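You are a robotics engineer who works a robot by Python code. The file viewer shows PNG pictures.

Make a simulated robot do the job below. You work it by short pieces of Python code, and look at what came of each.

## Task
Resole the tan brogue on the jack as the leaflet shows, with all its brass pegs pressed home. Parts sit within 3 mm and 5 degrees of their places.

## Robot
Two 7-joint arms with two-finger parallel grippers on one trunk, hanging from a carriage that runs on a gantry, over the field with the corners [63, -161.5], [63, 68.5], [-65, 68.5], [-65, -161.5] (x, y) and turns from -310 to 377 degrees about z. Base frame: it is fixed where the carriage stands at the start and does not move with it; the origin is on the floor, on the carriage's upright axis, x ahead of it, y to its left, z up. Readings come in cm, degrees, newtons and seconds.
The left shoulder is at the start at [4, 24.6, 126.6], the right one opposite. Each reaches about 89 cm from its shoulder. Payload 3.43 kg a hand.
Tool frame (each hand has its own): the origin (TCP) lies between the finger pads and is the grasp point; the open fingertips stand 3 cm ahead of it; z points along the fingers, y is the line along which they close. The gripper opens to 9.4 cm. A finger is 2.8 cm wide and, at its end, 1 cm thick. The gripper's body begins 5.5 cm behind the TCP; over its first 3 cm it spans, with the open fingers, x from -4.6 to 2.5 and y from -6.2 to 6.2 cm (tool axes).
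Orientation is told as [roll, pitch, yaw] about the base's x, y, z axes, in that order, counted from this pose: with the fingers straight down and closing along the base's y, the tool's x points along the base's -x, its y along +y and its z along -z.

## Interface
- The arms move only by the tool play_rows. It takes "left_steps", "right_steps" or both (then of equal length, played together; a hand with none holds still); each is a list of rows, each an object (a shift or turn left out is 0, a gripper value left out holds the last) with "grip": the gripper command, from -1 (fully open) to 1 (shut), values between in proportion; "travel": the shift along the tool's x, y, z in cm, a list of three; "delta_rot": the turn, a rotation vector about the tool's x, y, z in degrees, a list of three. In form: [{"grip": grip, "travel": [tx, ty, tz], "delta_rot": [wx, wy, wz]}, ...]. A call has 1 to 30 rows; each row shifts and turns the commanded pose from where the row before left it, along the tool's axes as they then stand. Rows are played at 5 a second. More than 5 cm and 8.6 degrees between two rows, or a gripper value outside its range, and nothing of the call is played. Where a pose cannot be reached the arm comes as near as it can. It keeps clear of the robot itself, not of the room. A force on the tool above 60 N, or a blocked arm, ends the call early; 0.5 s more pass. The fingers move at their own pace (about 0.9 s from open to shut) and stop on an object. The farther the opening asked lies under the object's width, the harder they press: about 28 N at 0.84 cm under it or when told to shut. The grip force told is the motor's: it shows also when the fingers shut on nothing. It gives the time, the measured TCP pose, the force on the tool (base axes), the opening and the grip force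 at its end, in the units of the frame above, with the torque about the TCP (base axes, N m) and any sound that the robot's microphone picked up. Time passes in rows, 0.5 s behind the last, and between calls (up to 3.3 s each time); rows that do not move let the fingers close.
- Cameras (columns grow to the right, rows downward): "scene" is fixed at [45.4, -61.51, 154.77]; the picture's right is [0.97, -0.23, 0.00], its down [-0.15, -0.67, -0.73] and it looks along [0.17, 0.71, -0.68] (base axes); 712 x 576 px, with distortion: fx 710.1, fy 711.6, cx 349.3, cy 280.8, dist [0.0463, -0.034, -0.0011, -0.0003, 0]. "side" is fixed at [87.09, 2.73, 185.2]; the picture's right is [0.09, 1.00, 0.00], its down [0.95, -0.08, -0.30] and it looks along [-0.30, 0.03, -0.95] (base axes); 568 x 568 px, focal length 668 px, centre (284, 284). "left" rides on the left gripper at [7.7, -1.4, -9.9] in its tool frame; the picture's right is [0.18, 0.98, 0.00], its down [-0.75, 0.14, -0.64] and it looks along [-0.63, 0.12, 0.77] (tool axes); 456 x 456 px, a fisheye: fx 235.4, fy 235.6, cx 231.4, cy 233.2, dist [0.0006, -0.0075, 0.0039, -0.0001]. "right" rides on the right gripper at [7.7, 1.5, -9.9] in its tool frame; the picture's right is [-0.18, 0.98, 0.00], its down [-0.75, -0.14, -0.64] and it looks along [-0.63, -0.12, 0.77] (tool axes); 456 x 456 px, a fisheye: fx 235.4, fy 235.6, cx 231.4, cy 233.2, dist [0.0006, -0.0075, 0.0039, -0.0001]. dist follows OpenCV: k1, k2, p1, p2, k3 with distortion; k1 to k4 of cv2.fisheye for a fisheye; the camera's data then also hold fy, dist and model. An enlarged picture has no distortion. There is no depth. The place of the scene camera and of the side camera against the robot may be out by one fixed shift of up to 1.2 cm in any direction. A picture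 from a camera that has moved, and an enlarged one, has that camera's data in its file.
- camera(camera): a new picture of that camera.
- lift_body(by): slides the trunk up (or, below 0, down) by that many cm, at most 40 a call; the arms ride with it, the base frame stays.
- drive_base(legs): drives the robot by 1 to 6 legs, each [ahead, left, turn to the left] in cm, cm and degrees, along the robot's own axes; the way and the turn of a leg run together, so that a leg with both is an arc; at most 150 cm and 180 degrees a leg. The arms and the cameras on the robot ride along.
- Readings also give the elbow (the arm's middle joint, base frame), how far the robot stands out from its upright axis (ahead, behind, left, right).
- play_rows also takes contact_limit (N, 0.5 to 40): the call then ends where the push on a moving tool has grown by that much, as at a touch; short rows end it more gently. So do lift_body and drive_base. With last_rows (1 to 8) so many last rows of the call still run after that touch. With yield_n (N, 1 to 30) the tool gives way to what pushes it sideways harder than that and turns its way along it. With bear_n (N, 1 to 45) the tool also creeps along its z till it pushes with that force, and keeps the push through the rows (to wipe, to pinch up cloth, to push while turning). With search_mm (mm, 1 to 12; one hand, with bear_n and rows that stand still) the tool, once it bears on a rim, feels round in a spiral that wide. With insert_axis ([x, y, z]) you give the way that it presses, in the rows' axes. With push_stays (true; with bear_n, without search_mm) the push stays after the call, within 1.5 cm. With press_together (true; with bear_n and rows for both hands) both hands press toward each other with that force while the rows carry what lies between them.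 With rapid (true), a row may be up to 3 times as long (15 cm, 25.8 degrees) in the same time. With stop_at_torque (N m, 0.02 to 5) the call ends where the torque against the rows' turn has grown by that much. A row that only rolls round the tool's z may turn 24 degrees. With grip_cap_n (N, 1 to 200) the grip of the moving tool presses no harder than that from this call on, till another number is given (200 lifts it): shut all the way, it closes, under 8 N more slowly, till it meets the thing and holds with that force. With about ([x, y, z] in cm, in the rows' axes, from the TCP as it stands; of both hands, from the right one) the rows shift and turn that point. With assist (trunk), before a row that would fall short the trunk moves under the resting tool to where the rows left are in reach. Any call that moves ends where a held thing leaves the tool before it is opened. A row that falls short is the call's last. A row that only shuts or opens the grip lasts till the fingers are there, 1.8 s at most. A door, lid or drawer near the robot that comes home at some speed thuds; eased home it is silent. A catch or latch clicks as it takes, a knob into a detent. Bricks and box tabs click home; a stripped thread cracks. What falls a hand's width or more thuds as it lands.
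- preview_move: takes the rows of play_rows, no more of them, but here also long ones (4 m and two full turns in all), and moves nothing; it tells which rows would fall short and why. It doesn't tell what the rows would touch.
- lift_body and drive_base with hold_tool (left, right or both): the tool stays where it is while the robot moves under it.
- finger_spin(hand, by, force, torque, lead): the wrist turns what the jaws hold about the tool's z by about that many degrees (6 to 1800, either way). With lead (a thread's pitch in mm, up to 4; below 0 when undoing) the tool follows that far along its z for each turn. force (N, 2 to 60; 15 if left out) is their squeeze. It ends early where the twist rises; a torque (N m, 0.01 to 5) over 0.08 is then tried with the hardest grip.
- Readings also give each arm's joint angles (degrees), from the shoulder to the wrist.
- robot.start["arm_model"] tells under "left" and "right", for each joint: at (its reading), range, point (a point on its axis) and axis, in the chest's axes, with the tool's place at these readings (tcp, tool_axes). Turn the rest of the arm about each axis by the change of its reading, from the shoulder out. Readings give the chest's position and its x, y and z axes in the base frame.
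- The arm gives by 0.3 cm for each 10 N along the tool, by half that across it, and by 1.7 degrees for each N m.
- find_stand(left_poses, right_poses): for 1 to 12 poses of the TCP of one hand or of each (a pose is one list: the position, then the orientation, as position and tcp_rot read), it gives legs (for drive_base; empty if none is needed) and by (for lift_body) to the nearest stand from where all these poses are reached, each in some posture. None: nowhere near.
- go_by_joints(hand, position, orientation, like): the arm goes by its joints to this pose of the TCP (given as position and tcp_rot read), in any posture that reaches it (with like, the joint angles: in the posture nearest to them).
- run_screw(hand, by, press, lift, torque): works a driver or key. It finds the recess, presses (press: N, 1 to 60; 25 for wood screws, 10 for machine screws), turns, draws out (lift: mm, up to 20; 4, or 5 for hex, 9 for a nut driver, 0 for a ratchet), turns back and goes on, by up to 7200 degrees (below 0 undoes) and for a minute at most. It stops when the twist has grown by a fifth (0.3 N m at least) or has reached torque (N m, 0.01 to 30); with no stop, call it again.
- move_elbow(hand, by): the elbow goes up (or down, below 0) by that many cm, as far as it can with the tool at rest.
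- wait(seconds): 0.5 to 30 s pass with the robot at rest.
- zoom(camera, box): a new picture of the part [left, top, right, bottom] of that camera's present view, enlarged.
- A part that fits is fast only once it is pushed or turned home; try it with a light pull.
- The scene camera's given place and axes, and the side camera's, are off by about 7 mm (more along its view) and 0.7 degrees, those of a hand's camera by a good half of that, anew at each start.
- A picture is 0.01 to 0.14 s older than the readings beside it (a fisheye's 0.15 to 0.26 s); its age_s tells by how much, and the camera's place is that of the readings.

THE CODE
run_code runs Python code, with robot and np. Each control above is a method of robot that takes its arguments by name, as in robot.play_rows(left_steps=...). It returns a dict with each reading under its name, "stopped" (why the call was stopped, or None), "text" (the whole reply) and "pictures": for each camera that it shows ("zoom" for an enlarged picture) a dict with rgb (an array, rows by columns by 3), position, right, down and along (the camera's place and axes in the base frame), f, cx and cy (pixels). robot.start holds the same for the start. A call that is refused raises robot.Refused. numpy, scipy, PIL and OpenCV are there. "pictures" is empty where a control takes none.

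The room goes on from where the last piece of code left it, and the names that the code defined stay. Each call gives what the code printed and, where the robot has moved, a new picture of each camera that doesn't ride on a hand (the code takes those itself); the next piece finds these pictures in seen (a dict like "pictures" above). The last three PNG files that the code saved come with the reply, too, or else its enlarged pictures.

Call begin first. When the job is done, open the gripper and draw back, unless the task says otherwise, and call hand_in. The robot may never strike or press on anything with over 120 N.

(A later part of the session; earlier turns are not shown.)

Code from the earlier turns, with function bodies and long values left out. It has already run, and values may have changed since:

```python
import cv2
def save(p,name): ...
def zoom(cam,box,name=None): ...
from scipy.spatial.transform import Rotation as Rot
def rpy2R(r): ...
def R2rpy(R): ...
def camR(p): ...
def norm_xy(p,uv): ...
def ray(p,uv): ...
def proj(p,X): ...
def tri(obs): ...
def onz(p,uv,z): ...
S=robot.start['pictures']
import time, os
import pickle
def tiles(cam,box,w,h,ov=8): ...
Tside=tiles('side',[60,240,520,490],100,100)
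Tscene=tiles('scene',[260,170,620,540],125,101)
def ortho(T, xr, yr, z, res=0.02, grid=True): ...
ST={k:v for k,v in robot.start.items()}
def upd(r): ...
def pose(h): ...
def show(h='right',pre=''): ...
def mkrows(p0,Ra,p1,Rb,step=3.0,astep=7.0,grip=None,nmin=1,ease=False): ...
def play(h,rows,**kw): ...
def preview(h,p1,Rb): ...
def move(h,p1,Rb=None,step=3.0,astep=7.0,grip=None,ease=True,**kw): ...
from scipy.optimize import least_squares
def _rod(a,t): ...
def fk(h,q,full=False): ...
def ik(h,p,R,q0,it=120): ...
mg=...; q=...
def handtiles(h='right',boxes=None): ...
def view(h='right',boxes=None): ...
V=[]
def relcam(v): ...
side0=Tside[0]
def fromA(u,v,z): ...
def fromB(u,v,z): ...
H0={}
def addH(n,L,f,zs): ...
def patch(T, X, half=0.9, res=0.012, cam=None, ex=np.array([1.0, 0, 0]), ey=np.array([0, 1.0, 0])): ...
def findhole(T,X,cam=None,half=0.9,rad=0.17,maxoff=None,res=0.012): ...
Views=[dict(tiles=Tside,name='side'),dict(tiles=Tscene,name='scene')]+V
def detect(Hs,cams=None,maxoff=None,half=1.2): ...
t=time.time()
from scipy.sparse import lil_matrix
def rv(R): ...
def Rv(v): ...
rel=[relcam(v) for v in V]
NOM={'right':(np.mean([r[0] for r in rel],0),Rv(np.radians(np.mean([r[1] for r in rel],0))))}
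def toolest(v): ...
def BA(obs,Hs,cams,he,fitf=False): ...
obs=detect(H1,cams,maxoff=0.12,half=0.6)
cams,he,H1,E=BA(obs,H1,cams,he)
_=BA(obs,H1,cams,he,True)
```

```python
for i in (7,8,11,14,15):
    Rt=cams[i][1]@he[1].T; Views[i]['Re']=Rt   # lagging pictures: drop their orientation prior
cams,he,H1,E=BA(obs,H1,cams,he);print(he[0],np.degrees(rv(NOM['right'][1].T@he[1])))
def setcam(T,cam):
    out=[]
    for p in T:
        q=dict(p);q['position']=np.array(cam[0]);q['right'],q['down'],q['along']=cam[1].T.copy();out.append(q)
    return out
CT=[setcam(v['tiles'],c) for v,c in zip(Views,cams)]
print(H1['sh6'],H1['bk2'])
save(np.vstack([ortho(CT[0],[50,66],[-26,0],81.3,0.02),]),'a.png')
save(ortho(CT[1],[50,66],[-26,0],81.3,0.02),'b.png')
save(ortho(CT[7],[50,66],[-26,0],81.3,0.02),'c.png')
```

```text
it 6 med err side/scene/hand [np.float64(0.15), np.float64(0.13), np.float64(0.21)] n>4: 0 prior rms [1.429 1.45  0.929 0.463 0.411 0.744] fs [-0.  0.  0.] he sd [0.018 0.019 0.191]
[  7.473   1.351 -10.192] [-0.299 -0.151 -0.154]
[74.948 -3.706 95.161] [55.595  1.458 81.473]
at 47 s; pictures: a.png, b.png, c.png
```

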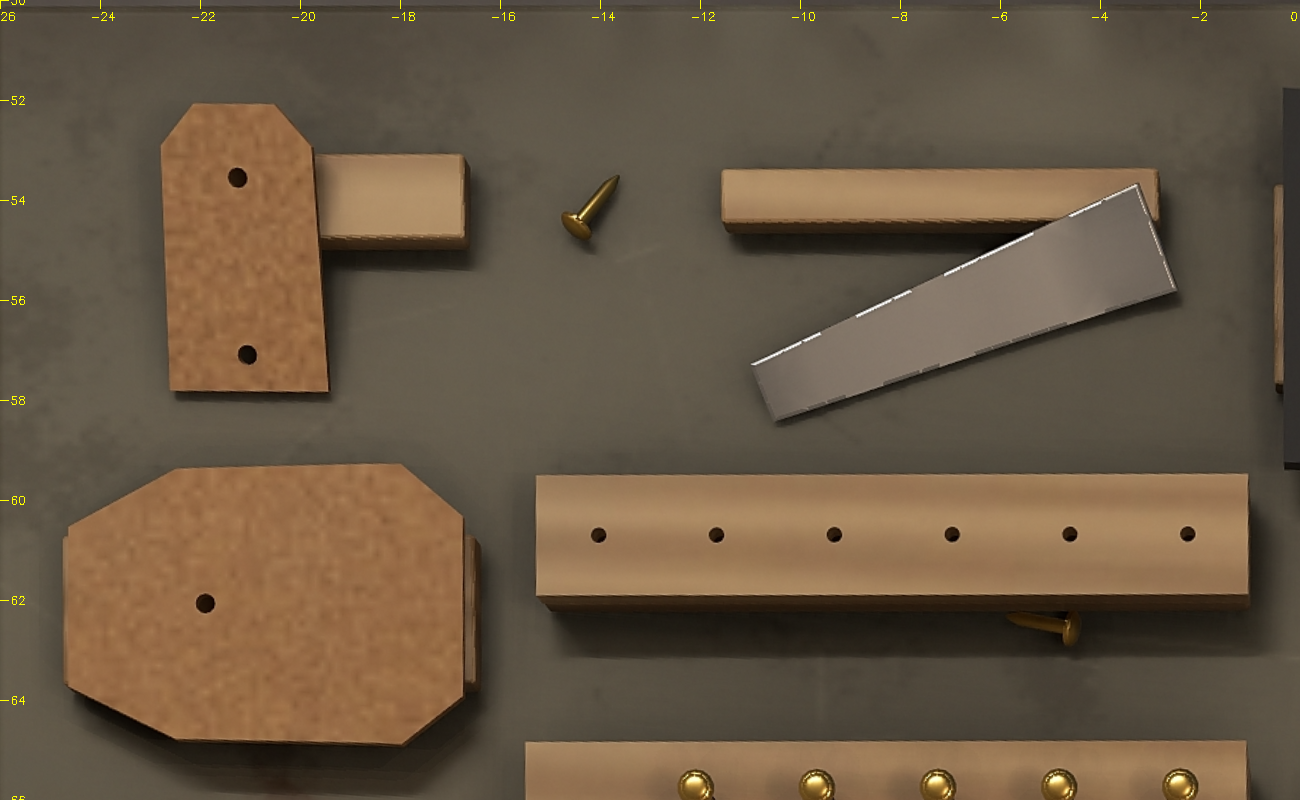

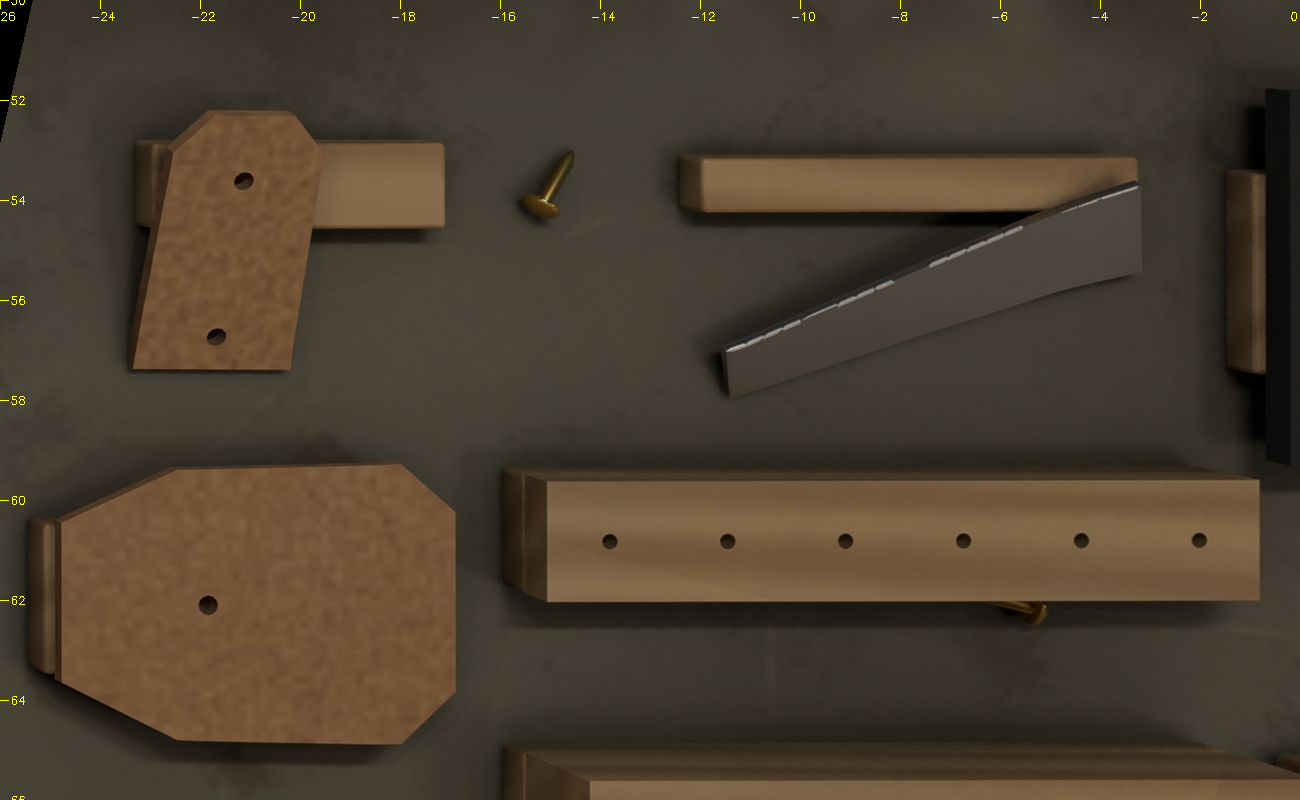

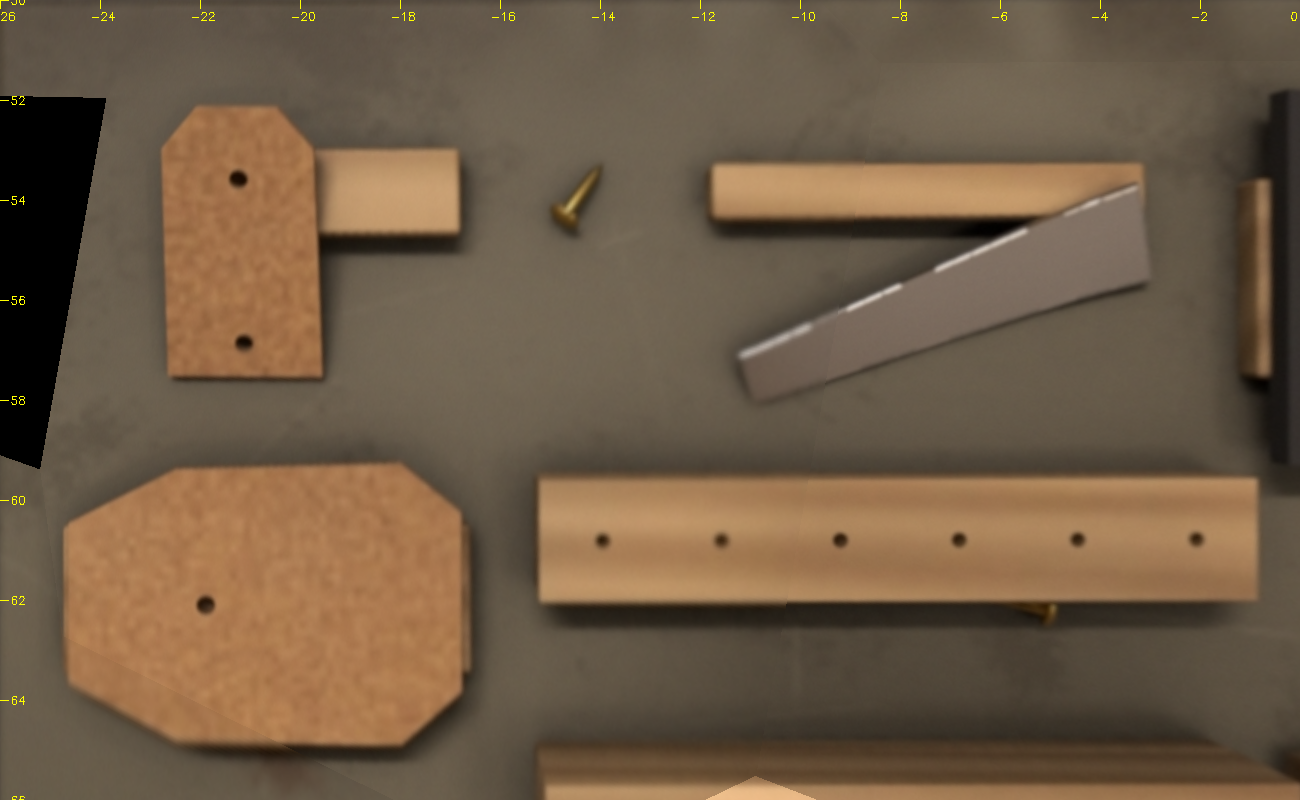

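```python
def tri_rays(L):
    A=np.zeros((3,3));b=np.zeros(3);Ms=[]
    for o,P in L:
        d=(P-o)/np.linalg.norm(P-o);M=np.eye(3)-np.outer(d,d);A+=M;b+=M@o;Ms.append((o,M))
    X=np.linalg.solve(A,b);return X,np.round([np.linalg.norm(M@(X-o)) for o,M in Ms],3)
def tri_o(cs,uvs,x0,y0,z,res):
    return tri_rays([(np.array(c),np.array([x0+res*uv[1],y0+res*uv[0],z])) for c,uv in zip(cs,uvs) if uv is not None])
cs=[cams[i][0] for i in (0,1,7)]
D={'hc_bl':[(170,390),(133,369),(168,377)],'hc_br':[(329,392),(291,370),(323,378)],'hc_cl':[(161,146),(173,153),(162,150)],'hc_el':[(193,104),(213,115),(197,106)],'hc_er':[(274,105),(294,115),(277,107)],'hc_cr':[(312,148),(323,153),(314,150)],
'f0':[(68,527),(62,521),(64,527)],'f1':[(176,469),(176,470),(176,468)],'f2':[(401,464),(402,464),(402,463)],'f3':[(463,517),(456,513),(462,513)],'f4':[(463,696),(456,691),(462,692)],'f5':[(402,745),(402,744),(403,745)],'f6':[(176,740),(177,740),(176,742)],'f7':[(68,687),(62,680),(68,684)],
's0':[(752,365),(726,351),(738,354)],'s1':[(775,422),(729,397),(757,403)],'s2':[(1137,185),(1140,184),(1137,184)],'s3':[(1175,289),(1141,272),(1149,282)],'pegtip':[(619,176),(573,151),(601,166)],'resttop':[(723,170),(702,158),(713,164)],'restbot':[(730,233),(681,208),None]}
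C3={}
for k,u in D.items():
    C3[k],e=tri_o(cs,u,50,-26,81.3,0.02);print(k,C3[k],e)
save(ortho(CT[0],[71.5,84.5],[-26,4],96.2,0.02),'a.png')
save(ortho(CT[1],[71.5,84.5],[-26,4],96.2,0.02),'b.png')
save(ortho(CT[10],[71.5,84.5],[-26,4],96.2,0.02),'c.png')
```

```text
hc_bl [ 57.549 -22.833  80.345] [0.017 0.009 0.022]
hc_br [ 57.575 -19.623  80.324] [0.009 0.009 0.017]
hc_cl [ 53.03  -22.702  81.606] [0.01  0.004 0.014]
hc_el [ 52.234 -22.001  81.791] [0.025 0.017 0.039]
hc_er [ 52.248 -20.405  81.797] [0.019 0.003 0.02 ]
hc_cr [ 53.038 -19.698  81.566] [0.01  0.009 0.001]
f0 [ 60.503 -24.706  81.187] [0.036 0.058 0.068]
f1 [ 59.38  -22.481  81.303] [0.002 0.019 0.02 ]
f2 [ 59.273 -17.968  81.309] [0.014 0.005 0.016]
f3 [ 60.292 -16.766  81.118] [0.008 0.007 0.013]
f4 [ 63.879 -16.765  81.12 ] [0.008 0.012 0.014]
f5 [ 64.895 -17.951  81.29 ] [0.011 0.012 0.014]
f6 [ 64.809 -22.473  81.334] [0.002 0.018 0.019]
f7 [ 63.69  -24.68   81.134] [0.014 0.047 0.034]
s0 [ 57.11  -11.058  80.658] [0.016 0.021 0.034]
s1 [ 58.131 -10.619  80.176] [0.022 0.027 0.046]
s2 [53.688 -3.255 81.33 ] [0.021 0.028 0.019]
s3 [55.567 -2.548 80.497] [0.029 0.015 0.044]
pegtip [ 53.155 -13.808  80.148] [0.011 0.011 0.022]
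resttop [ 53.219 -11.614  80.776] [0.011 0.008 0.013]
restbot [ 54.3   -11.566  80.102] [0.013 0.013]
at 47 s; pictures: a.png, b.png, c.png
```

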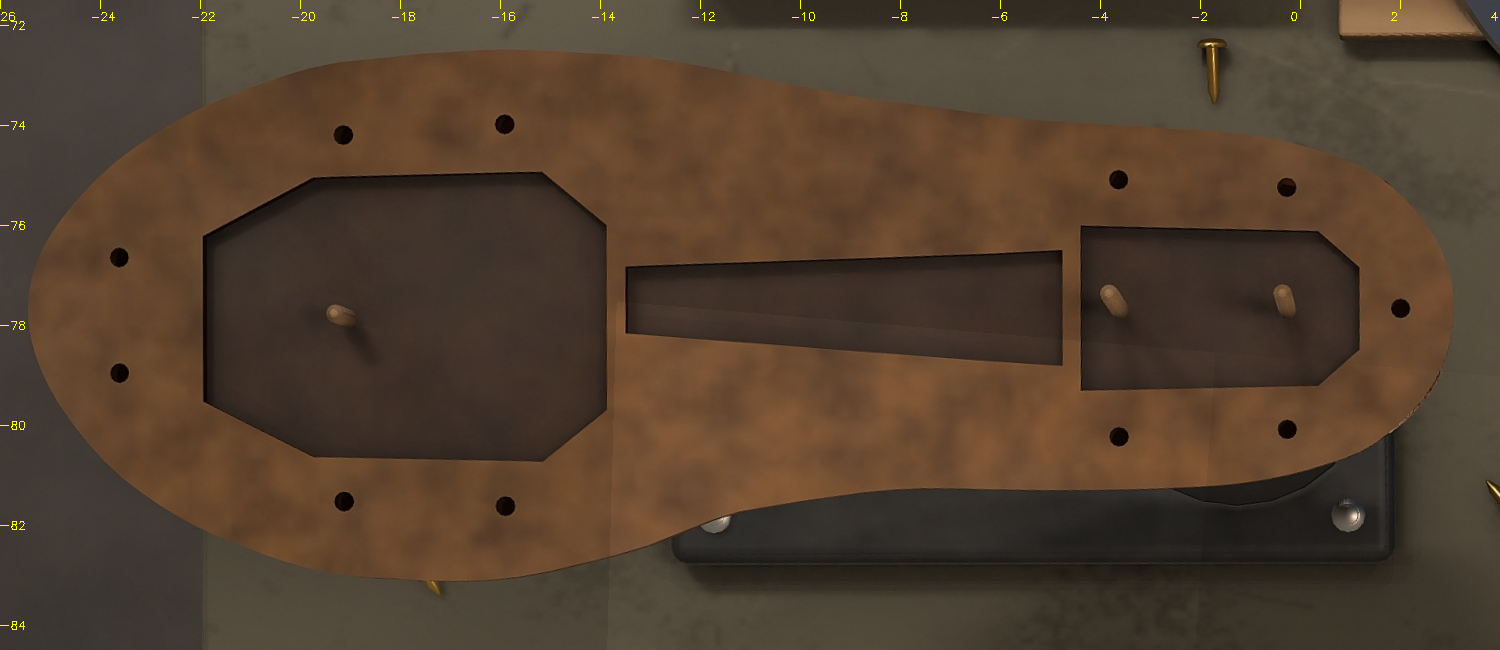

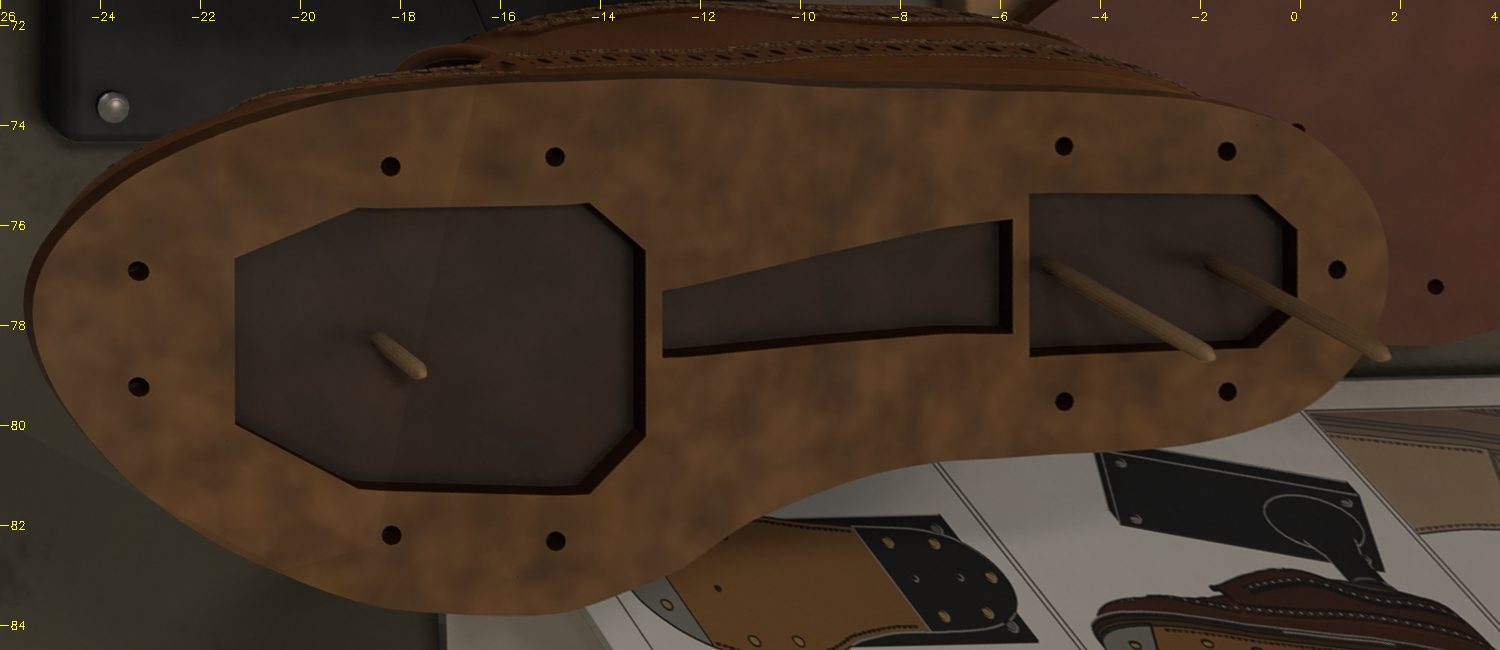

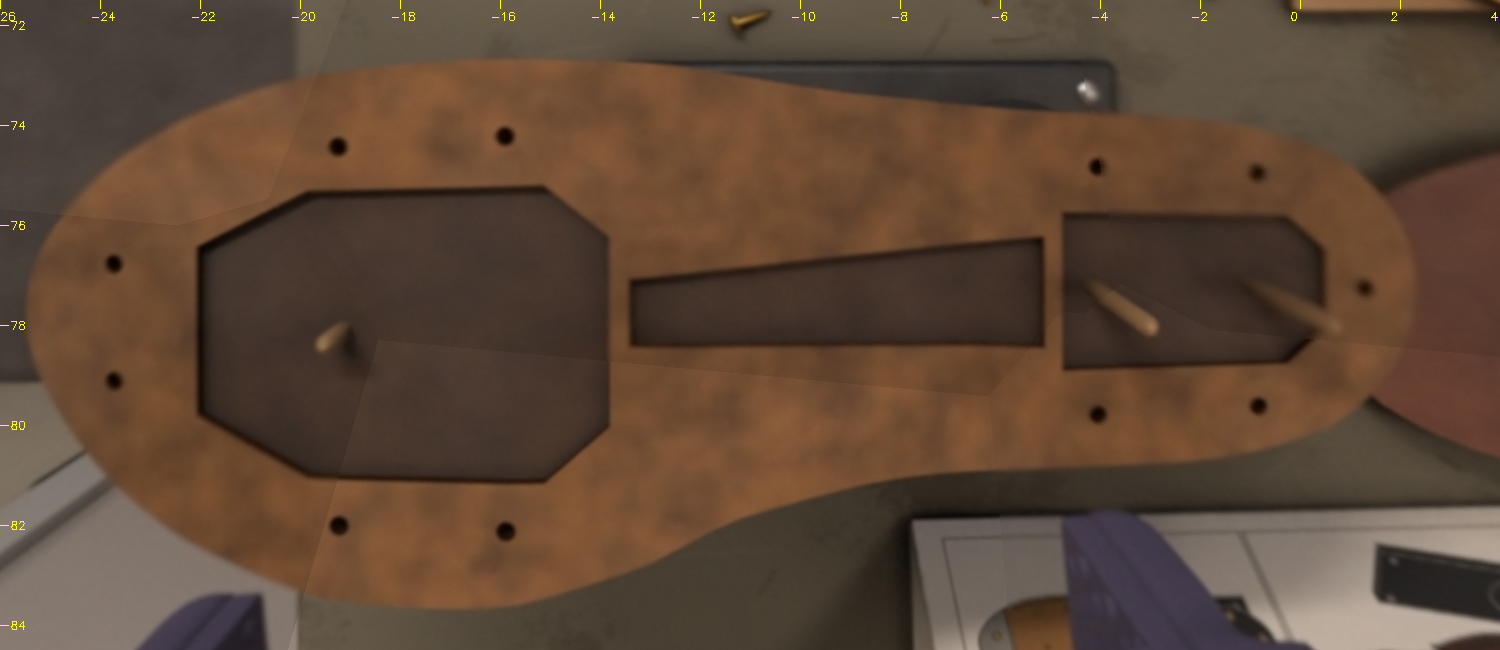

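```python
cs=[cams[i][0] for i in (0,1,10)]
D={'F0':[(204,236),(235,258),(198,246)],'F1':[(313,178),(357,208),(307,191)],'F2':[(542,172),(589,203),(545,186)],'F3':[(606,225),(645,250),(609,237)],'F4':[(606,410),(645,436),(609,426)],'F5':[(543,461),(590,494),(545,483)],'F6':[(314,457),(358,488),(308,477)],'F7':[(204,402),(235,424),(198,414)],
'S0':[(626,267),(663,291),(630,281)],'S1':[(626,333),(663,357),(630,346)],'S2':[(1062,250),(1012,219),(1043,237)],'S3':[(1062,365),(1012,333),(1044,346)],
'Hb0':[(1081,226),(1030,193),(1063,212)],'Hb1':[(1081,390),(1030,356),(1064,369)],'Hc0':[(1318,231),(1257,194),(1286,215)],'Hc1':[(1318,385),(1257,348),(1286,362)],'He0':[(1359,267),(1297,229),(1324,250)],
'd0tip':[(334,312),(422,374),(320,347)],'d1tip':[(1108,292),(1210,356),(1153,329)],'d2tip':[(1282,292),(1386,356),(1336,329)],'d0b':[(347,318),(378,340),(343,329)],'d1b':[(1120,309),(1050,265),(1090,286)],'S2low':[(1062,253),(999,222),None]}
for k,u in D.items():
    C3[k],e=tri_o(cs,u,71.5,-26,96.2,0.02);print(k,C3[k],e)
def kabsch(A,B):
    A=np.array(A);B=np.array(B);ca=A.mean(0);cb=B.mean(0);u,s,vt=np.linalg.svd((B-cb).T@(A-ca));R=u@np.diag([1,1,np.linalg.det(u@vt)])@vt
    return R,cb-R@ca,(A-ca)@R.T+cb-B
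pair={0:0,1:1,2:2,3:3,5:4,6:5,7:6,8:7,12:8,13:9,11:10}
for n in('ms','os'):
    R,t,e=kabsch([H1[f'{n}{a}'] for a in pair],[H1[f'sh{b}'] for b in pair.values()]);print(n,np.degrees(rv(R)));print(e.T);print([R@H1[f'{n}{a}']+t for a in (4,9,10)])
save(np.hstack([ortho(CT[i],[62,72],[-1,8],81,0.02) for i in (0,1,6)]),'a.png')
save(np.hstack([ortho(CT[i],[61,73],[9,18],81.6,0.02) for i in (0,1,6)]),'b.png')
```

```text
F0 [ 76.301 -21.741  96.839] [0.006 0.009 0.008]
F1 [ 75.186 -19.517  97.098] [0.006 0.002 0.006]
F2 [ 75.078 -14.964  97.121] [0.018 0.005 0.022]
F3 [ 76.093 -13.738  96.963] [0.002 0.008 0.007]
F4 [ 79.756 -13.739  96.96 ] [0.006 0.003 0.007]
F5 [ 80.788 -14.954  97.127] [0.004 0.009 0.008]
F6 [ 80.695 -19.499  97.09 ] [0.008 0.007 0.013]
F7 [ 79.584 -21.743  96.83 ] [0.009 0.013 0.021]
S0 [ 76.933 -13.343  96.924] [0.012 0.015 0.025]
S1 [ 78.224 -13.344  96.915] [0.01  0.003 0.009]
S2 [76.398 -4.848 95.244] [0.014 0.01  0.024]
S3 [78.706 -4.838 95.235] [0.006 0.006 0.011]
Hb0 [75.893 -4.445 95.212] [0.013 0.014 0.011]
Hb1 [79.198 -4.436 95.207] [0.027 0.003 0.028]
Hc0 [75.983  0.326 95.051] [0.007 0.011 0.017]
Hc1 [79.1    0.323 95.055] [0.01  0.019 0.022]
He0 [76.714  1.152 95.03 ] [0.013 0.022 0.034]
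d0tip [ 77.927 -18.91   97.993] [0.03  0.006 0.026]
d1tip [77.553 -3.696 98.069] [0.016 0.021 0.033]
d2tip [77.554 -0.307 98.059] [0.015 0.013 0.028]
d0b [ 77.922 -18.913  96.838] [0.008 0.01  0.013]
d1b [77.536 -3.712 94.849] [0.02  0.02  0.036]
S2low [76.489 -4.891 95.063] [0.072 0.072]
ms [-3.019 -0.042  0.006]
[[ 0.     0.001 -0.     0.    -0.001 -0.    -0.002  0.002  0.002 -0.001 -0.001]
 [ 0.002  0.     0.003  0.002  0.    -0.    -0.006  0.001  0.001 -0.001 -0.002]
 [-0.001 -0.006  0.002 -0.001  0.001  0.006  0.006 -0.002 -0.004  0.    -0.001]]
[array([ 77.927, -18.901,  97.16 ]), array([77.549, -3.701, 95.161]), array([77.541, -0.302, 95.081])]
os [-3.298  0.008 -1.943]
[[-0.001 -0.001  0.     0.001  0.002  0.002 -0.001  0.    -0.001 -0.001 -0.   ]
 [ 0.003  0.003  0.009  0.006  0.005  0.005 -0.004 -0.002 -0.009 -0.008 -0.006]
 [-0.102 -0.106  0.078  0.064  0.073  0.058 -0.001 -0.017  0.003 -0.017 -0.033]]
[array([ 77.929, -18.895,  97.236]), array([77.546, -3.71 , 95.165]), array([77.541, -0.31 , 95.063])]
at 47 s; pictures: a.png, b.png
```

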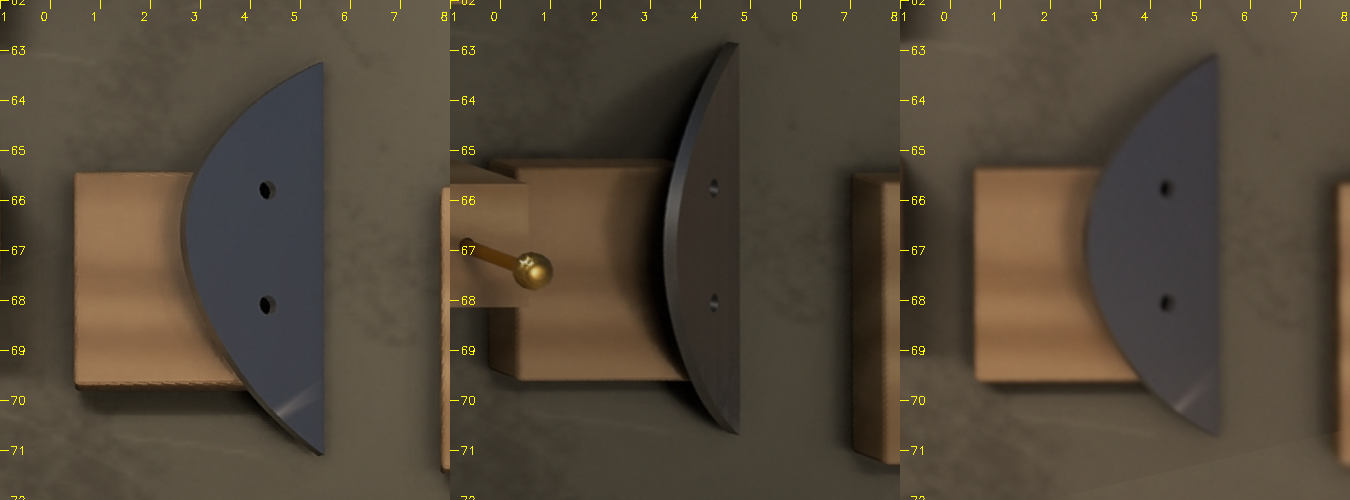

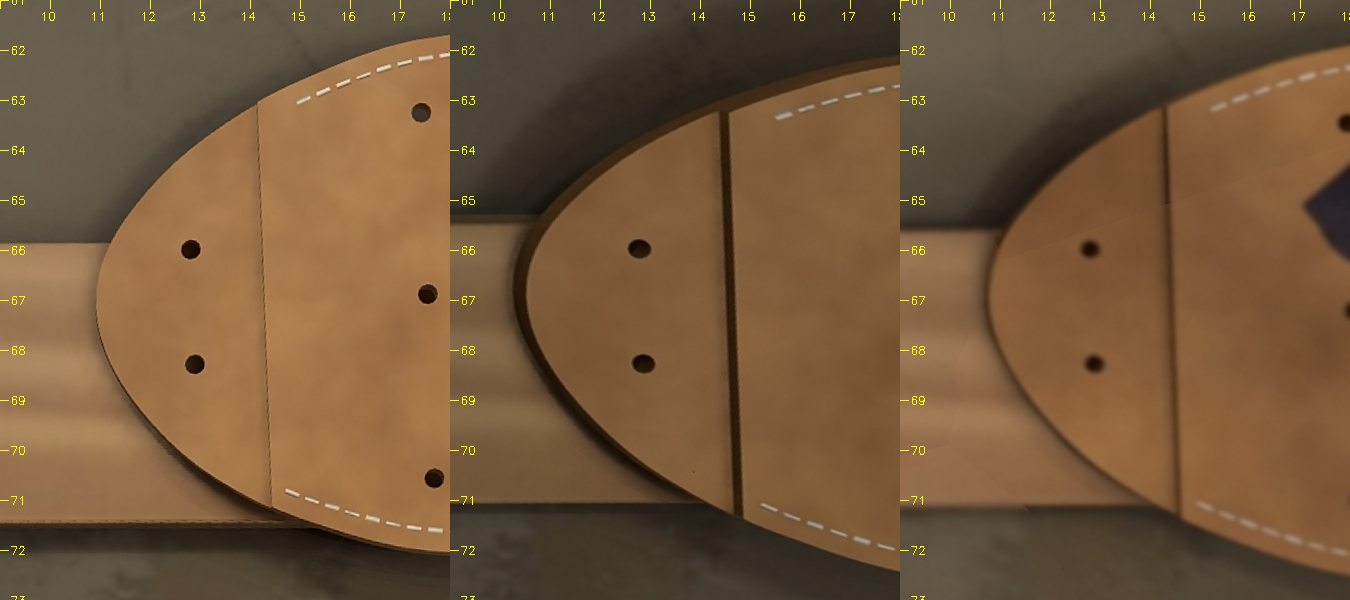

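```python
HE={'right':he};MAP=dict(H1);EST={}
def hrad(k): return 0.14 if k[:2] in('bl','tp') else 0.172
def readest(h):
    p,R=pose(h);pf,Rf=fk(h,ST[h+'_joint angles']);u,s,vt=np.linalg.svd(np.array(ST['chest axes']).T);C=u@vt
    return (p+0.6*(C@pf+ST['chest position']))/1.6,Rot.from_matrix([R,C@Rf]).mean().as_matrix()
def tool2cam(h,p,R): return p+R@HE[h][0],R@HE[h][1]
def cam2tool(h,o,Rc): R=Rc@HE[h][1].T;return o-R@HE[h][0],R
def pnp(h,ob,p0,Rt0,sp=0.07,sr=0.08):
    X=np.array([o[0] for o in ob]).reshape(-1,3);N=np.array([o[1] for o in ob]).reshape(-1,2)
    w=1/(0.25/800)/(1+(N**2).sum(1))**0.75
    def f(x):
        o,Rc=tool2cam(h,p0+x[:3],Rv(np.radians(x[3:]))@Rt0);c=(X-o)@Rc
        return np.r_[((c[:,:2]/c[:,2:]-N)*w[:,None]).ravel(),x[:3]/sp,x[3:]/sr]
    s=least_squares(f,np.zeros(6));s=least_squares(f,s.x,loss='soft_l1',f_scale=2.0)
    e=np.linalg.norm(s.fun[:-6].reshape(-1,2),axis=1)
    sd=np.sqrt(np.diag(np.linalg.inv(s.jac.T@s.jac)))
    return p0+s.x[:3],Rv(np.radians(s.x[3:]))@Rt0,e,sd
def fix(h='right',boxes=None,keys=None,wait=0.6,verbose=True,setest=True):
    if wait: upd(robot.wait(seconds=wait))
    v=view(h,boxes);p0,Rt0,_=toolest(v);v['pe'],v['Re']=p0,Rt0
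    p,R=p0,Rt0;ks=[k for k in MAP if keys is None or k[:2] in keys or k in keys]
    for mo in (0.35,0.08):
        cam=tool2cam(h,p,R);ob=[]
        for k in ks:
            d=findhole(v['tiles'],MAP[k],cam,half=mo+0.42,maxoff=mo,rad=hrad(k))
            if d: ob.append((MAP[k],d['n'],k))
        if len(ob)<2: e=np.array([0]);sd=np.zeros(6);break
        p,R,e,sd=pnp(h,ob,p0,Rt0)
        good=[o for o,ee in zip(ob,e) if ee<5]
        if 2<=len(good)<len(ob): p,R,e,sd=pnp(h,good,p0,Rt0);ob=good
    v['tp'],v['tR']=p,R;v['cam']=tool2cam(h,p,R);v['T']=setcam(v['tiles'],v['cam']);v['F']=setcam([v['full']],v['cam'])[0];v['ob']=ob
    if verbose: print('fix',p,R2rpy(R),'n',len(ob),'e %.2f'%np.median(e),'sd',sd[:3].max().round(3),'vs read',p-p0,('vs est %s %s'%(p-EST[h][0],np.degrees(rv(R@EST[h][1].T)).round(2)) if h in EST else ''))
    if setest: EST[h]=(p,R)
    return v
def go(h,p1=None,Rb=None,step=3.0,astep=7.0,grip=None,ease=True,nmin=1,**kw):
    p0,Ra=EST[h]
    p1=p0 if p1 is None else np.array(p1,float)
    if Rb is None: Rb=Ra
    if np.shape(Rb)==(3,): Rb=rpy2R(Rb)
    r=play(h,mkrows(p0,Ra,p1,Rb,step,astep,grip,nmin=nmin,ease=ease),**kw)
    pr,Rr=readest(h)
    if r['stopped'] or np.linalg.norm(pr-p1)>0.6 or np.degrees(Rot.from_matrix(Rr@Rb.T).magnitude())>2:
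        if not r['stopped']: print('OFF TARGET',pr-p1,np.degrees(rv(Rr@Rb.T)))
        EST[h]=(pr,Rr)
    else: EST[h]=(p1,Rb)
    return r
def grip(h,g,n=1,**kw):
    return play(h,[{'grip':float(g)}]*n,**kw)
def w2g(w): return 1-2*w/9.4
EST['right']=readest('right')
go('right',[64,-14,107],[0,0,120]);show()
go('right',[60,-14,92],[0,0,90]);show()
v=fix()
for d in ([0.2,0,0],[0,0.2,0],[0,0,-0.2],[-0.05,0,0],[0,-0.05,0],[-2,0,0],[0,0,-3]):
    go('right',EST['right'][0]+d);print(d);v=fix()
```

```text
right [63.98, -13.95, 106.86] [0.0, 0.1, 120.1] F [-0.7, 0.1, 0.2] T [0.02, -0.02, -0.04] w 9.39 gf 0.0 stop None
 right [60.2, -13.9, 91.86] [0.1, 0.2, 89.9] F [-0.6, 0.2, -0.1] T [0.03, 0.01, 0.01] w 9.39 gf 0.1 stop None
fix [ 60.18  -13.898  91.863] [ 0.034  0.143 89.992] n 12 e 0.27 sd 0.013 vs read [ 0.045 -0.064 -0.032] vs est [ 0.18   0.102 -0.137] [-0.14  0.03 -0.01]
[0.2, 0, 0]
fix [ 60.377 -13.952  91.86 ] [ 0.035  0.108 89.99 ] n 12 e 0.39 sd 0.013 vs read [ 0.08   0.    -0.069] vs est [-0.003 -0.054 -0.003] [ 0.04  0.   -0.  ]
[0, 0.2, 0]
fix [ 60.39  -13.73   91.945] [-0.003  0.167 89.996] n 12 e 0.28 sd 0.013 vs read [ 0.002 -0.021  0.002] vs est [0.013 0.022 0.085] [-0.06 -0.04  0.01]
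[0, 0, -0.2]
fix [ 60.382 -13.861  91.637] [ 0.102  0.009 89.979] n 12 e 0.80 sd 0.016 vs read [ 0.061 -0.045 -0.026] vs est [-0.008 -0.131 -0.108] [ 0.16  0.1  -0.02]
[-0.05, 0, 0]
fix [ 60.378 -13.844  91.639] [ 0.058  0.097 89.979] n 10 e 0.45 sd 0.015 vs read [ 0.056 -0.029 -0.024] vs est [0.045 0.017 0.002] [-0.09 -0.04 -0.  ]
[0, -0.05, 0]
fix [ 60.348 -13.932  91.637] [ 0.015  0.148 89.993] n 9 e 0.22 sd 0.014 vs read [-0.006 -0.069 -0.017] vs est [-0.029 -0.038 -0.001] [-0.05 -0.04  0.01]
[-2, 0, 0]
fix [ 58.364 -13.97   91.57 ] [ 0.039  0.147 89.997] n 9 e 0.25 sd 0.014 vs read [ 0.013 -0.008 -0.028] vs est [ 0.015 -0.038 -0.068] [0.   0.02 0.  ]
[0, 0, -3]
fix [ 58.314 -13.923  88.617] [ 0.012  0.138 90.004] n 8 e 0.24 sd 0.011 vs read [ 0.    -0.02   0.056] vs est [-0.05   0.048  0.048] [ 0.01 -0.03  0.01]
at 62 s; pictures: scene, side, 242_zoom.png, 243_zoom.png, 244_zoom.png
```

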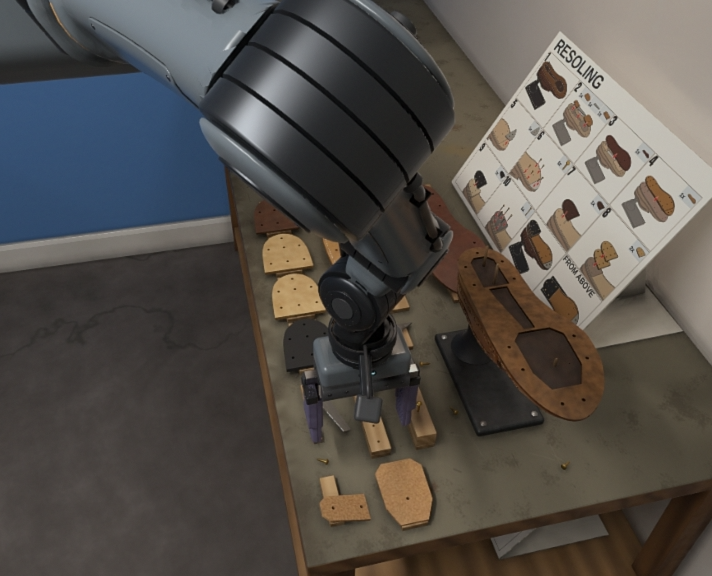

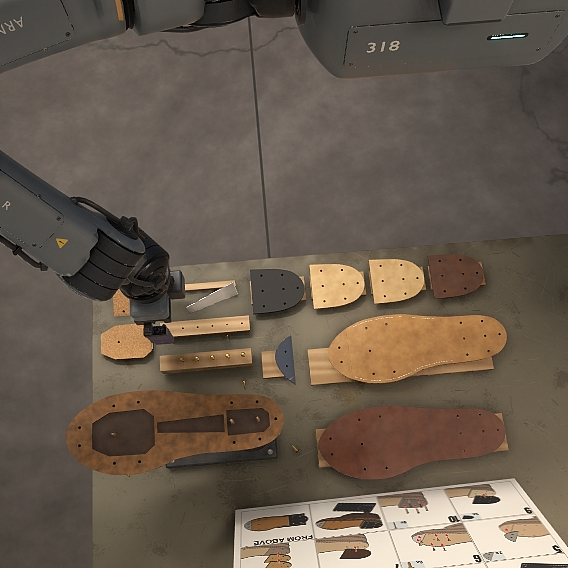

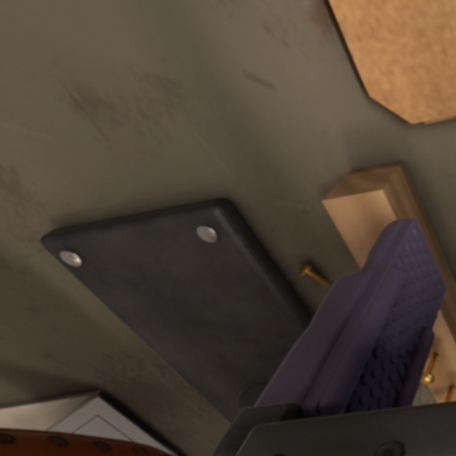

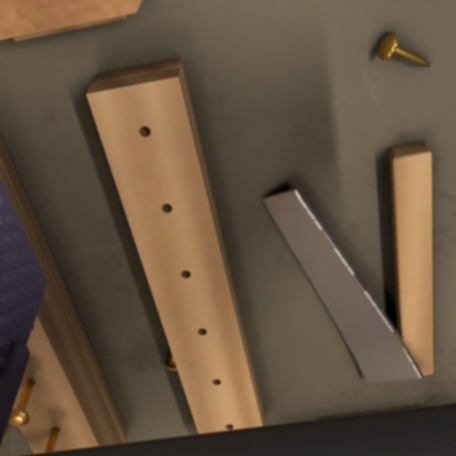

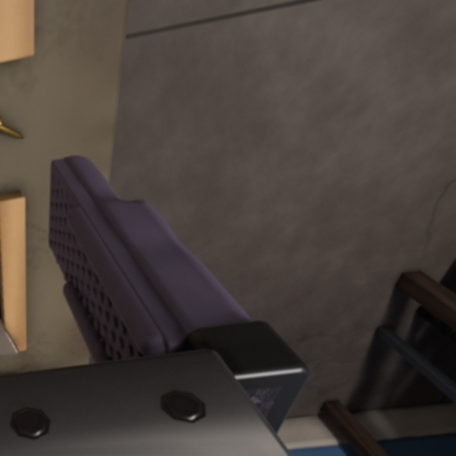

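```python
ZT=80.07
grip('right',1,grip_cap_n=15);show()
go('right',[57,-14.3,84.2],[0,0,90]);v=fix()
r=go('right',[57,-14.3,82.4],step=0.1,ease=False,contact_limit=2.5);print(r['text'])
v=fix();show()
uv=proj(setcam([S['scene']],cams[1])[0],[57,-14.3,81])[0];print(uv)
z=zoom('scene',[uv[0]-60,uv[1]-60,uv[0]+60,uv[1]+40]);z=setcam([z],cams[1])[0]
def draw(p,Xs,col=(0,255,0),lines=None,im=None):
    im=p['rgb'].copy() if im is None else im;uv=proj(p,Xs)
    if lines:
        for a,b in lines: cv2.line(im,tuple(np.round(uv[a]*8).astype(int).tolist()),tuple(np.round(uv[b]*8).astype(int).tolist()),col,1,cv2.LINE_AA,3)
    else:
        for u in uv: cv2.circle(im,tuple(np.round(u*8).astype(int).tolist()),16,col,1,cv2.LINE_AA,3)
    return im
def fingerbox(p,R,w,tip=3.0,L=1.5):
    X=[];Ln=[]
    for s in(-1,1):
        n=len(X)
        for zz in(tip,tip-L):
            for x,y in((-1.4,w/2),(1.4,w/2),(1.4,w/2+1),(-1.4,w/2+1)): X.append(p+R@[x,s*y,zz])
        Ln+=[(n+i,n+(i+1)%4) for i in range(4)]+[(n+i,n+4+i) for i in range(4)]
    return np.array(X),Ln
X,Ln=fingerbox(v['tp'],v['tR'],0)
save(draw(z,X,lines=Ln),'a.png')
zz=setcam([zoom('right',[180,130,280,230])],v['cam'])[0]
save(np.hstack([zz['rgb'],draw(zz,X,lines=Ln)]),'b.png')
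```

```text
right [58.32, -13.96, 88.54] [-0.1, 0.1, 90.0] F [0.4, 0.0, 0.8] T [-0.01, 0.0, 0.03] w 0.02 gf 17.1 stop None
OFF TARGET [0.358 0.025 2.246] [-0.149 -0.089 -0.059]
fix [ 57.467 -14.277  86.437] [-0.087  0.077 89.989] n 4 e 0.58 sd 0.011 vs read [ 0.038 -0.016 -0.023] vs est [ 0.108 -0.001 -0.009] [0.07 0.   0.05]
OFF TARGET [ 0.555 -0.359  3.815] [-0.122 -0.008 -0.465]
time_s: 70.3
left_position: [75.43, 56.06, 128.82]
left_tcp_rot: [-0.1, 0.0, 0.3]
left_wrist_force: [-0.7, -0.5, -0.2]
left_torque: [0.0, 0.0, 0.03]
left_grip_width: 9.41
left_grasp_force: 0.1
left_joint angles: [155.4, 45.8, -137.5, 112.7, -81.0, 39.5, 141.5]
left_elbow: [49.73, 71.54, 155.39]
right_position: [57.53, -14.68, 86.21]
right_tcp_rot: [-0.1, 0.2, 89.5]
right_wrist_force: [1.4, -0.9, 0.2]
right_torque: [0.0, -0.03, 0.01]
right_grip_width: 0.02
right_grasp_force: 16.6
right_joint angles: [-66.2, 124.0, 0.9, 126.3, -22.0, -21.1, 45.6]
right_elbow: [56.73, -28.77, 138.2]
right hand out of reach, approached as far as the arm can: row 4 (row 4: joint 1 at its end (1 is at the shoulder); short by 0.3 cm and 0.0 degrees)
right joints allow a turn about the tool's z of: [130.0, -220.0]
trunk travel left (down, up): [-64.8, 13.3]
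robot x, y, heading: [33.58, 23.96, 0.1]
stands out: [47.4, 9.4, 55.8, 61.1]
chest position: [33.72, 23.99, 133.37]
chest axes: [[1.0, 0.0056, -0.0001], [-0.0056, 1.0, 0.0], [0.0001, 0.0, 1.0]]
fix [ 57.607 -14.653  86.292] [-0.109  0.093 89.53 ] n 4 e 0.64 sd 0.011 vs read [ 0.055 -0.064  0.033] vs est [0.051 0.005 0.076] [ 0.11 -0.01  0.01]
 right [57.52, -14.66, 86.23] [-0.1, 0.2, 89.5] F [0.0, 0.2, -0.4] T [0.01, 0.05, 0.0] w 0.02 gf 17.0 stop None
[348.697 452.206]
at 71 s; pictures: scene, side, a.png, b.png
```

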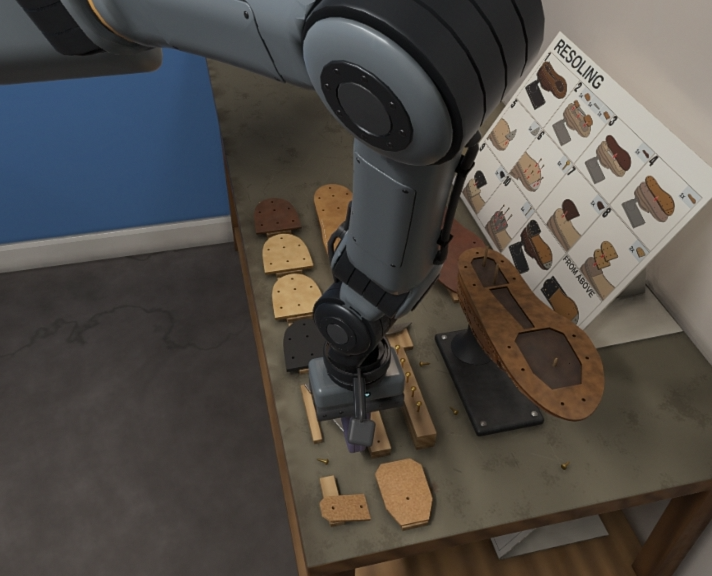

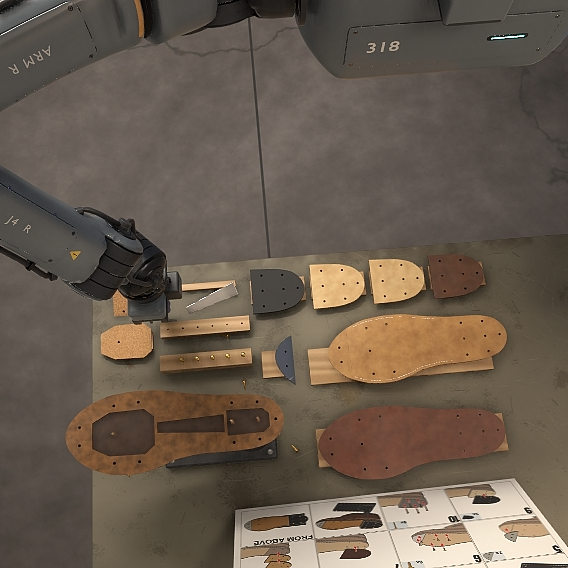

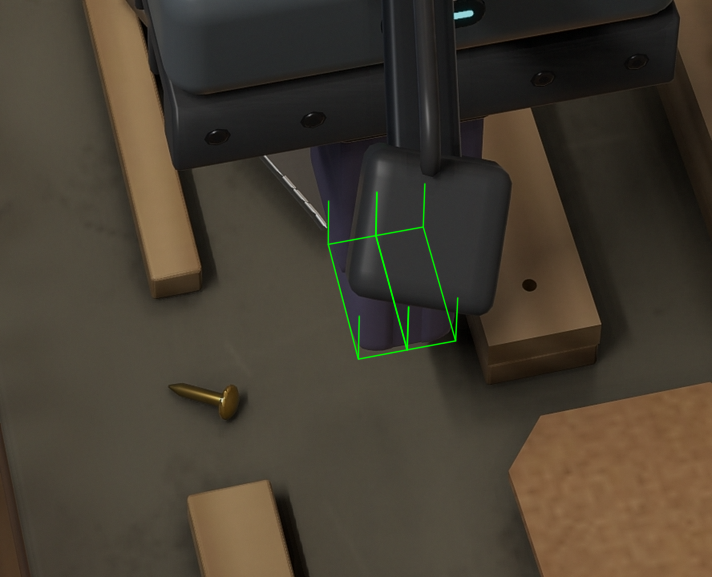

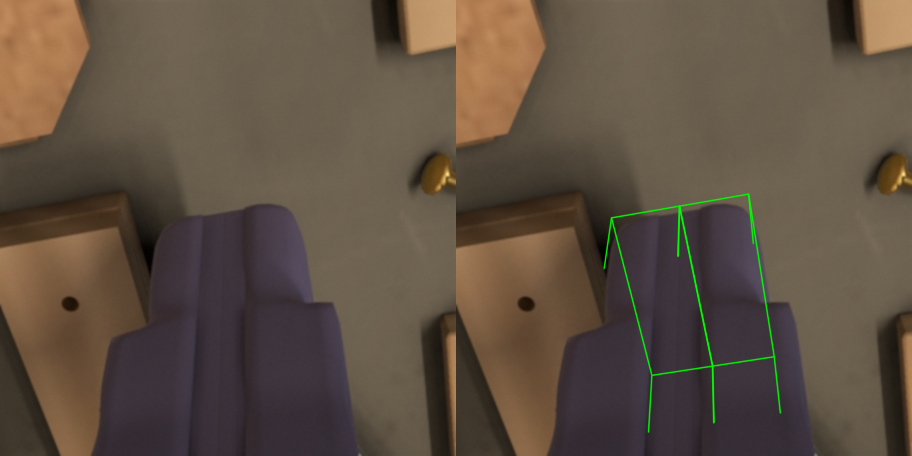

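```python
class Off(Exception): pass
def go(h,p1=None,Rb=None,step=3.0,astep=7.0,grip=None,ease=True,nmin=1,okstop=False,**kw):
    p0,Ra=EST[h]
    p1=p0 if p1 is None else np.array(p1,float)
    if Rb is None: Rb=Ra
    if np.shape(Rb)==(3,): Rb=rpy2R(Rb)
    r=play(h,mkrows(p0,Ra,p1,Rb,step,astep,grip,nmin=nmin,ease=ease),**kw)
    pr,Rr=readest(h)
    short=[l for l in r['text'].split('\n') if 'out of reach' in l]
    if r['stopped'] or short or np.linalg.norm(pr-p1)>0.7 or np.degrees(Rot.from_matrix(Rr@Rb.T).magnitude())>2:
        EST[h]=(pr,Rr)
        if not okstop or short: show(h);raise Off(f"off target {pr-p1} {np.degrees(rv(Rr@Rb.T))} {r['stopped']} {short}")
    else: EST[h]=(p1,Rb)
    return r
go('right',[57.5,-14.6,100]);go('right',[60,-12,110])
q,e,mg=ik('right',np.array([62,0,112])-ST['chest position'],rpy2R([0,0,90]),[103,30,-120,120,-60,0,70]);print(q,e,mg)
r=upd(robot.go_by_joints(hand='right',position=[62,0,112],orientation=[0,0,90],like=[float(a) for a in q]));print(r['text'])
```

```text
right [57.92, -14.13, 101.63] [-0.1, -0.2, 89.8] F [-0.3, 0.0, 0.2] T [0.01, -0.01, 0.0] w 0.02 gf 16.6 stop None
Traceback (most recent call last):
  File "code22", line 16, in <module>
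    go('right',[57.5,-14.6,100]);go('right',[60,-12,110])
                                 ~~^^^^^^^^^^^^^^^^^^^^^^
  File "code22", line 13, in go
    if not okstop or short: show(h);raise Off(f"off target {pr-p1} {np.degrees(rv(Rr@Rb.T))} {r['stopped']} {short}")
                                    ^^^^^^^^^^^^^^^^^^^^^^^^^^^^^^^^^^^^^^^^^^^^^^^^^^^^^^^^^^^^^^^^^^^^^^^^^^^^^^^^^
Off: off target [-2.167 -2.152 -8.403] [ 0.263 -0.003  0.247] None ['right hand out of reach, approached as far as the arm can: row 2 (row 2: joint 4 at its end (1 is at the shoulder); short by 0.4 cm and 0.0 degrees)']
at 74 s; pictures: scene, side
```

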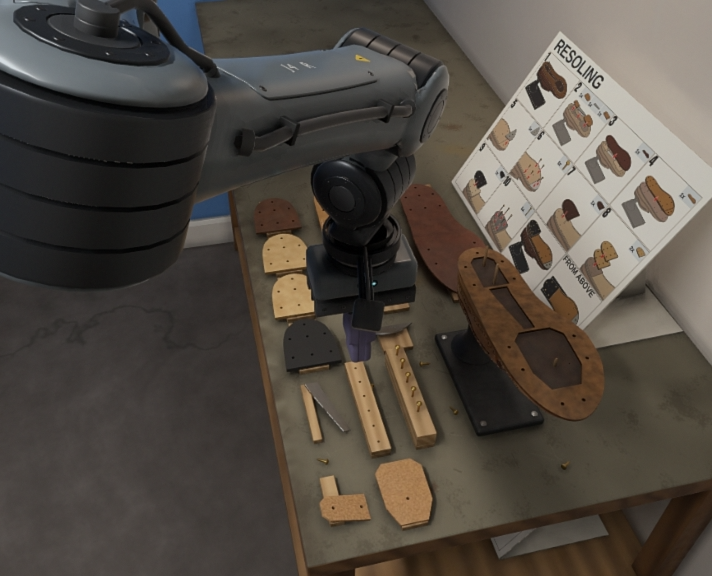

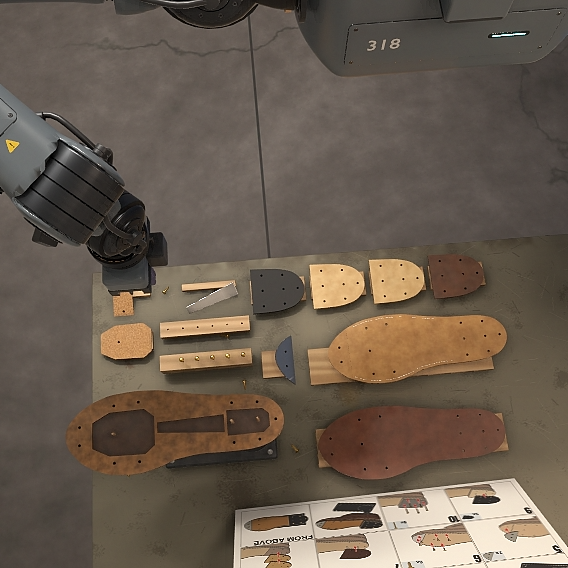

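```python
qn=[103,30,-120,120,-60,0,70]
def evalstand(ch,poses,h='right',q0=qn,verbose=False):
    ms=[]
    for P in poses:
        R=rpy2R(P[3:]) if len(P)==6 else P[1];p=np.array(P[:3] if len(P)==6 else P[0])
        q,e,mg=ik(h,p-np.array(ch),R,q0,it=60)
        m=min(mg,85-q[1]) if e<0.1 else -e
        ms.append(m)
        if verbose: print('  ',p,R2rpy(R).round(0),q.round(0),round(e,2),round(m))
    return np.round(ms)
posesA=[[55,-21,83,0,0,90],[55,-21,83,0,0,0],[57,-18,102,0,0,90],[62,-20,104,0,0,90],[78,-18,100,0,0,90],[78,-20,106,0,0,90],[78,-2,104,0,0,90],[56,5,83,0,0,90],[67,4,83,0,0,0],[56,5,104,0,0,90]]
for ch in ([20,10,130],[25,10,130],[25,10,136],[25,17,133],[22,17,133],[28,10,138],[25,3,133],[20,20,130]):
    print(ch,evalstand(ch,posesA))
```

```text
[20, 10, 130] [26. 25. 13. 13. 18. 15. 20. 24. 16. 22.]
[25, 10, 130] [20. 20.  5. 11. 18. 15. 21. 23. 10. 13.]
[25, 10, 136] [24. 24. 10. 14. 20. 17. 22. 24. 18. 17.]
[25, 17, 133] [13. 13.  7.  8. 17. 14. 20. 24. 18.  8.]
[22, 17, 133] [16. 16.  9. 10. 18. 14. 20. 25. 20. 14.]
[28, 10, 138] [23. 23.  7. 14. 21. 18. 22. 24. 18. 14.]
[25, 3, 133] [27. 22.  7. 15. 20. 18. 22. 21. 12. 24.]
[20, 20, 130] [13. 13.  6.  7. 16. 12. 18. 24. 21. 14.]
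at 74 s; pictures: none, as the robot has not moved
```

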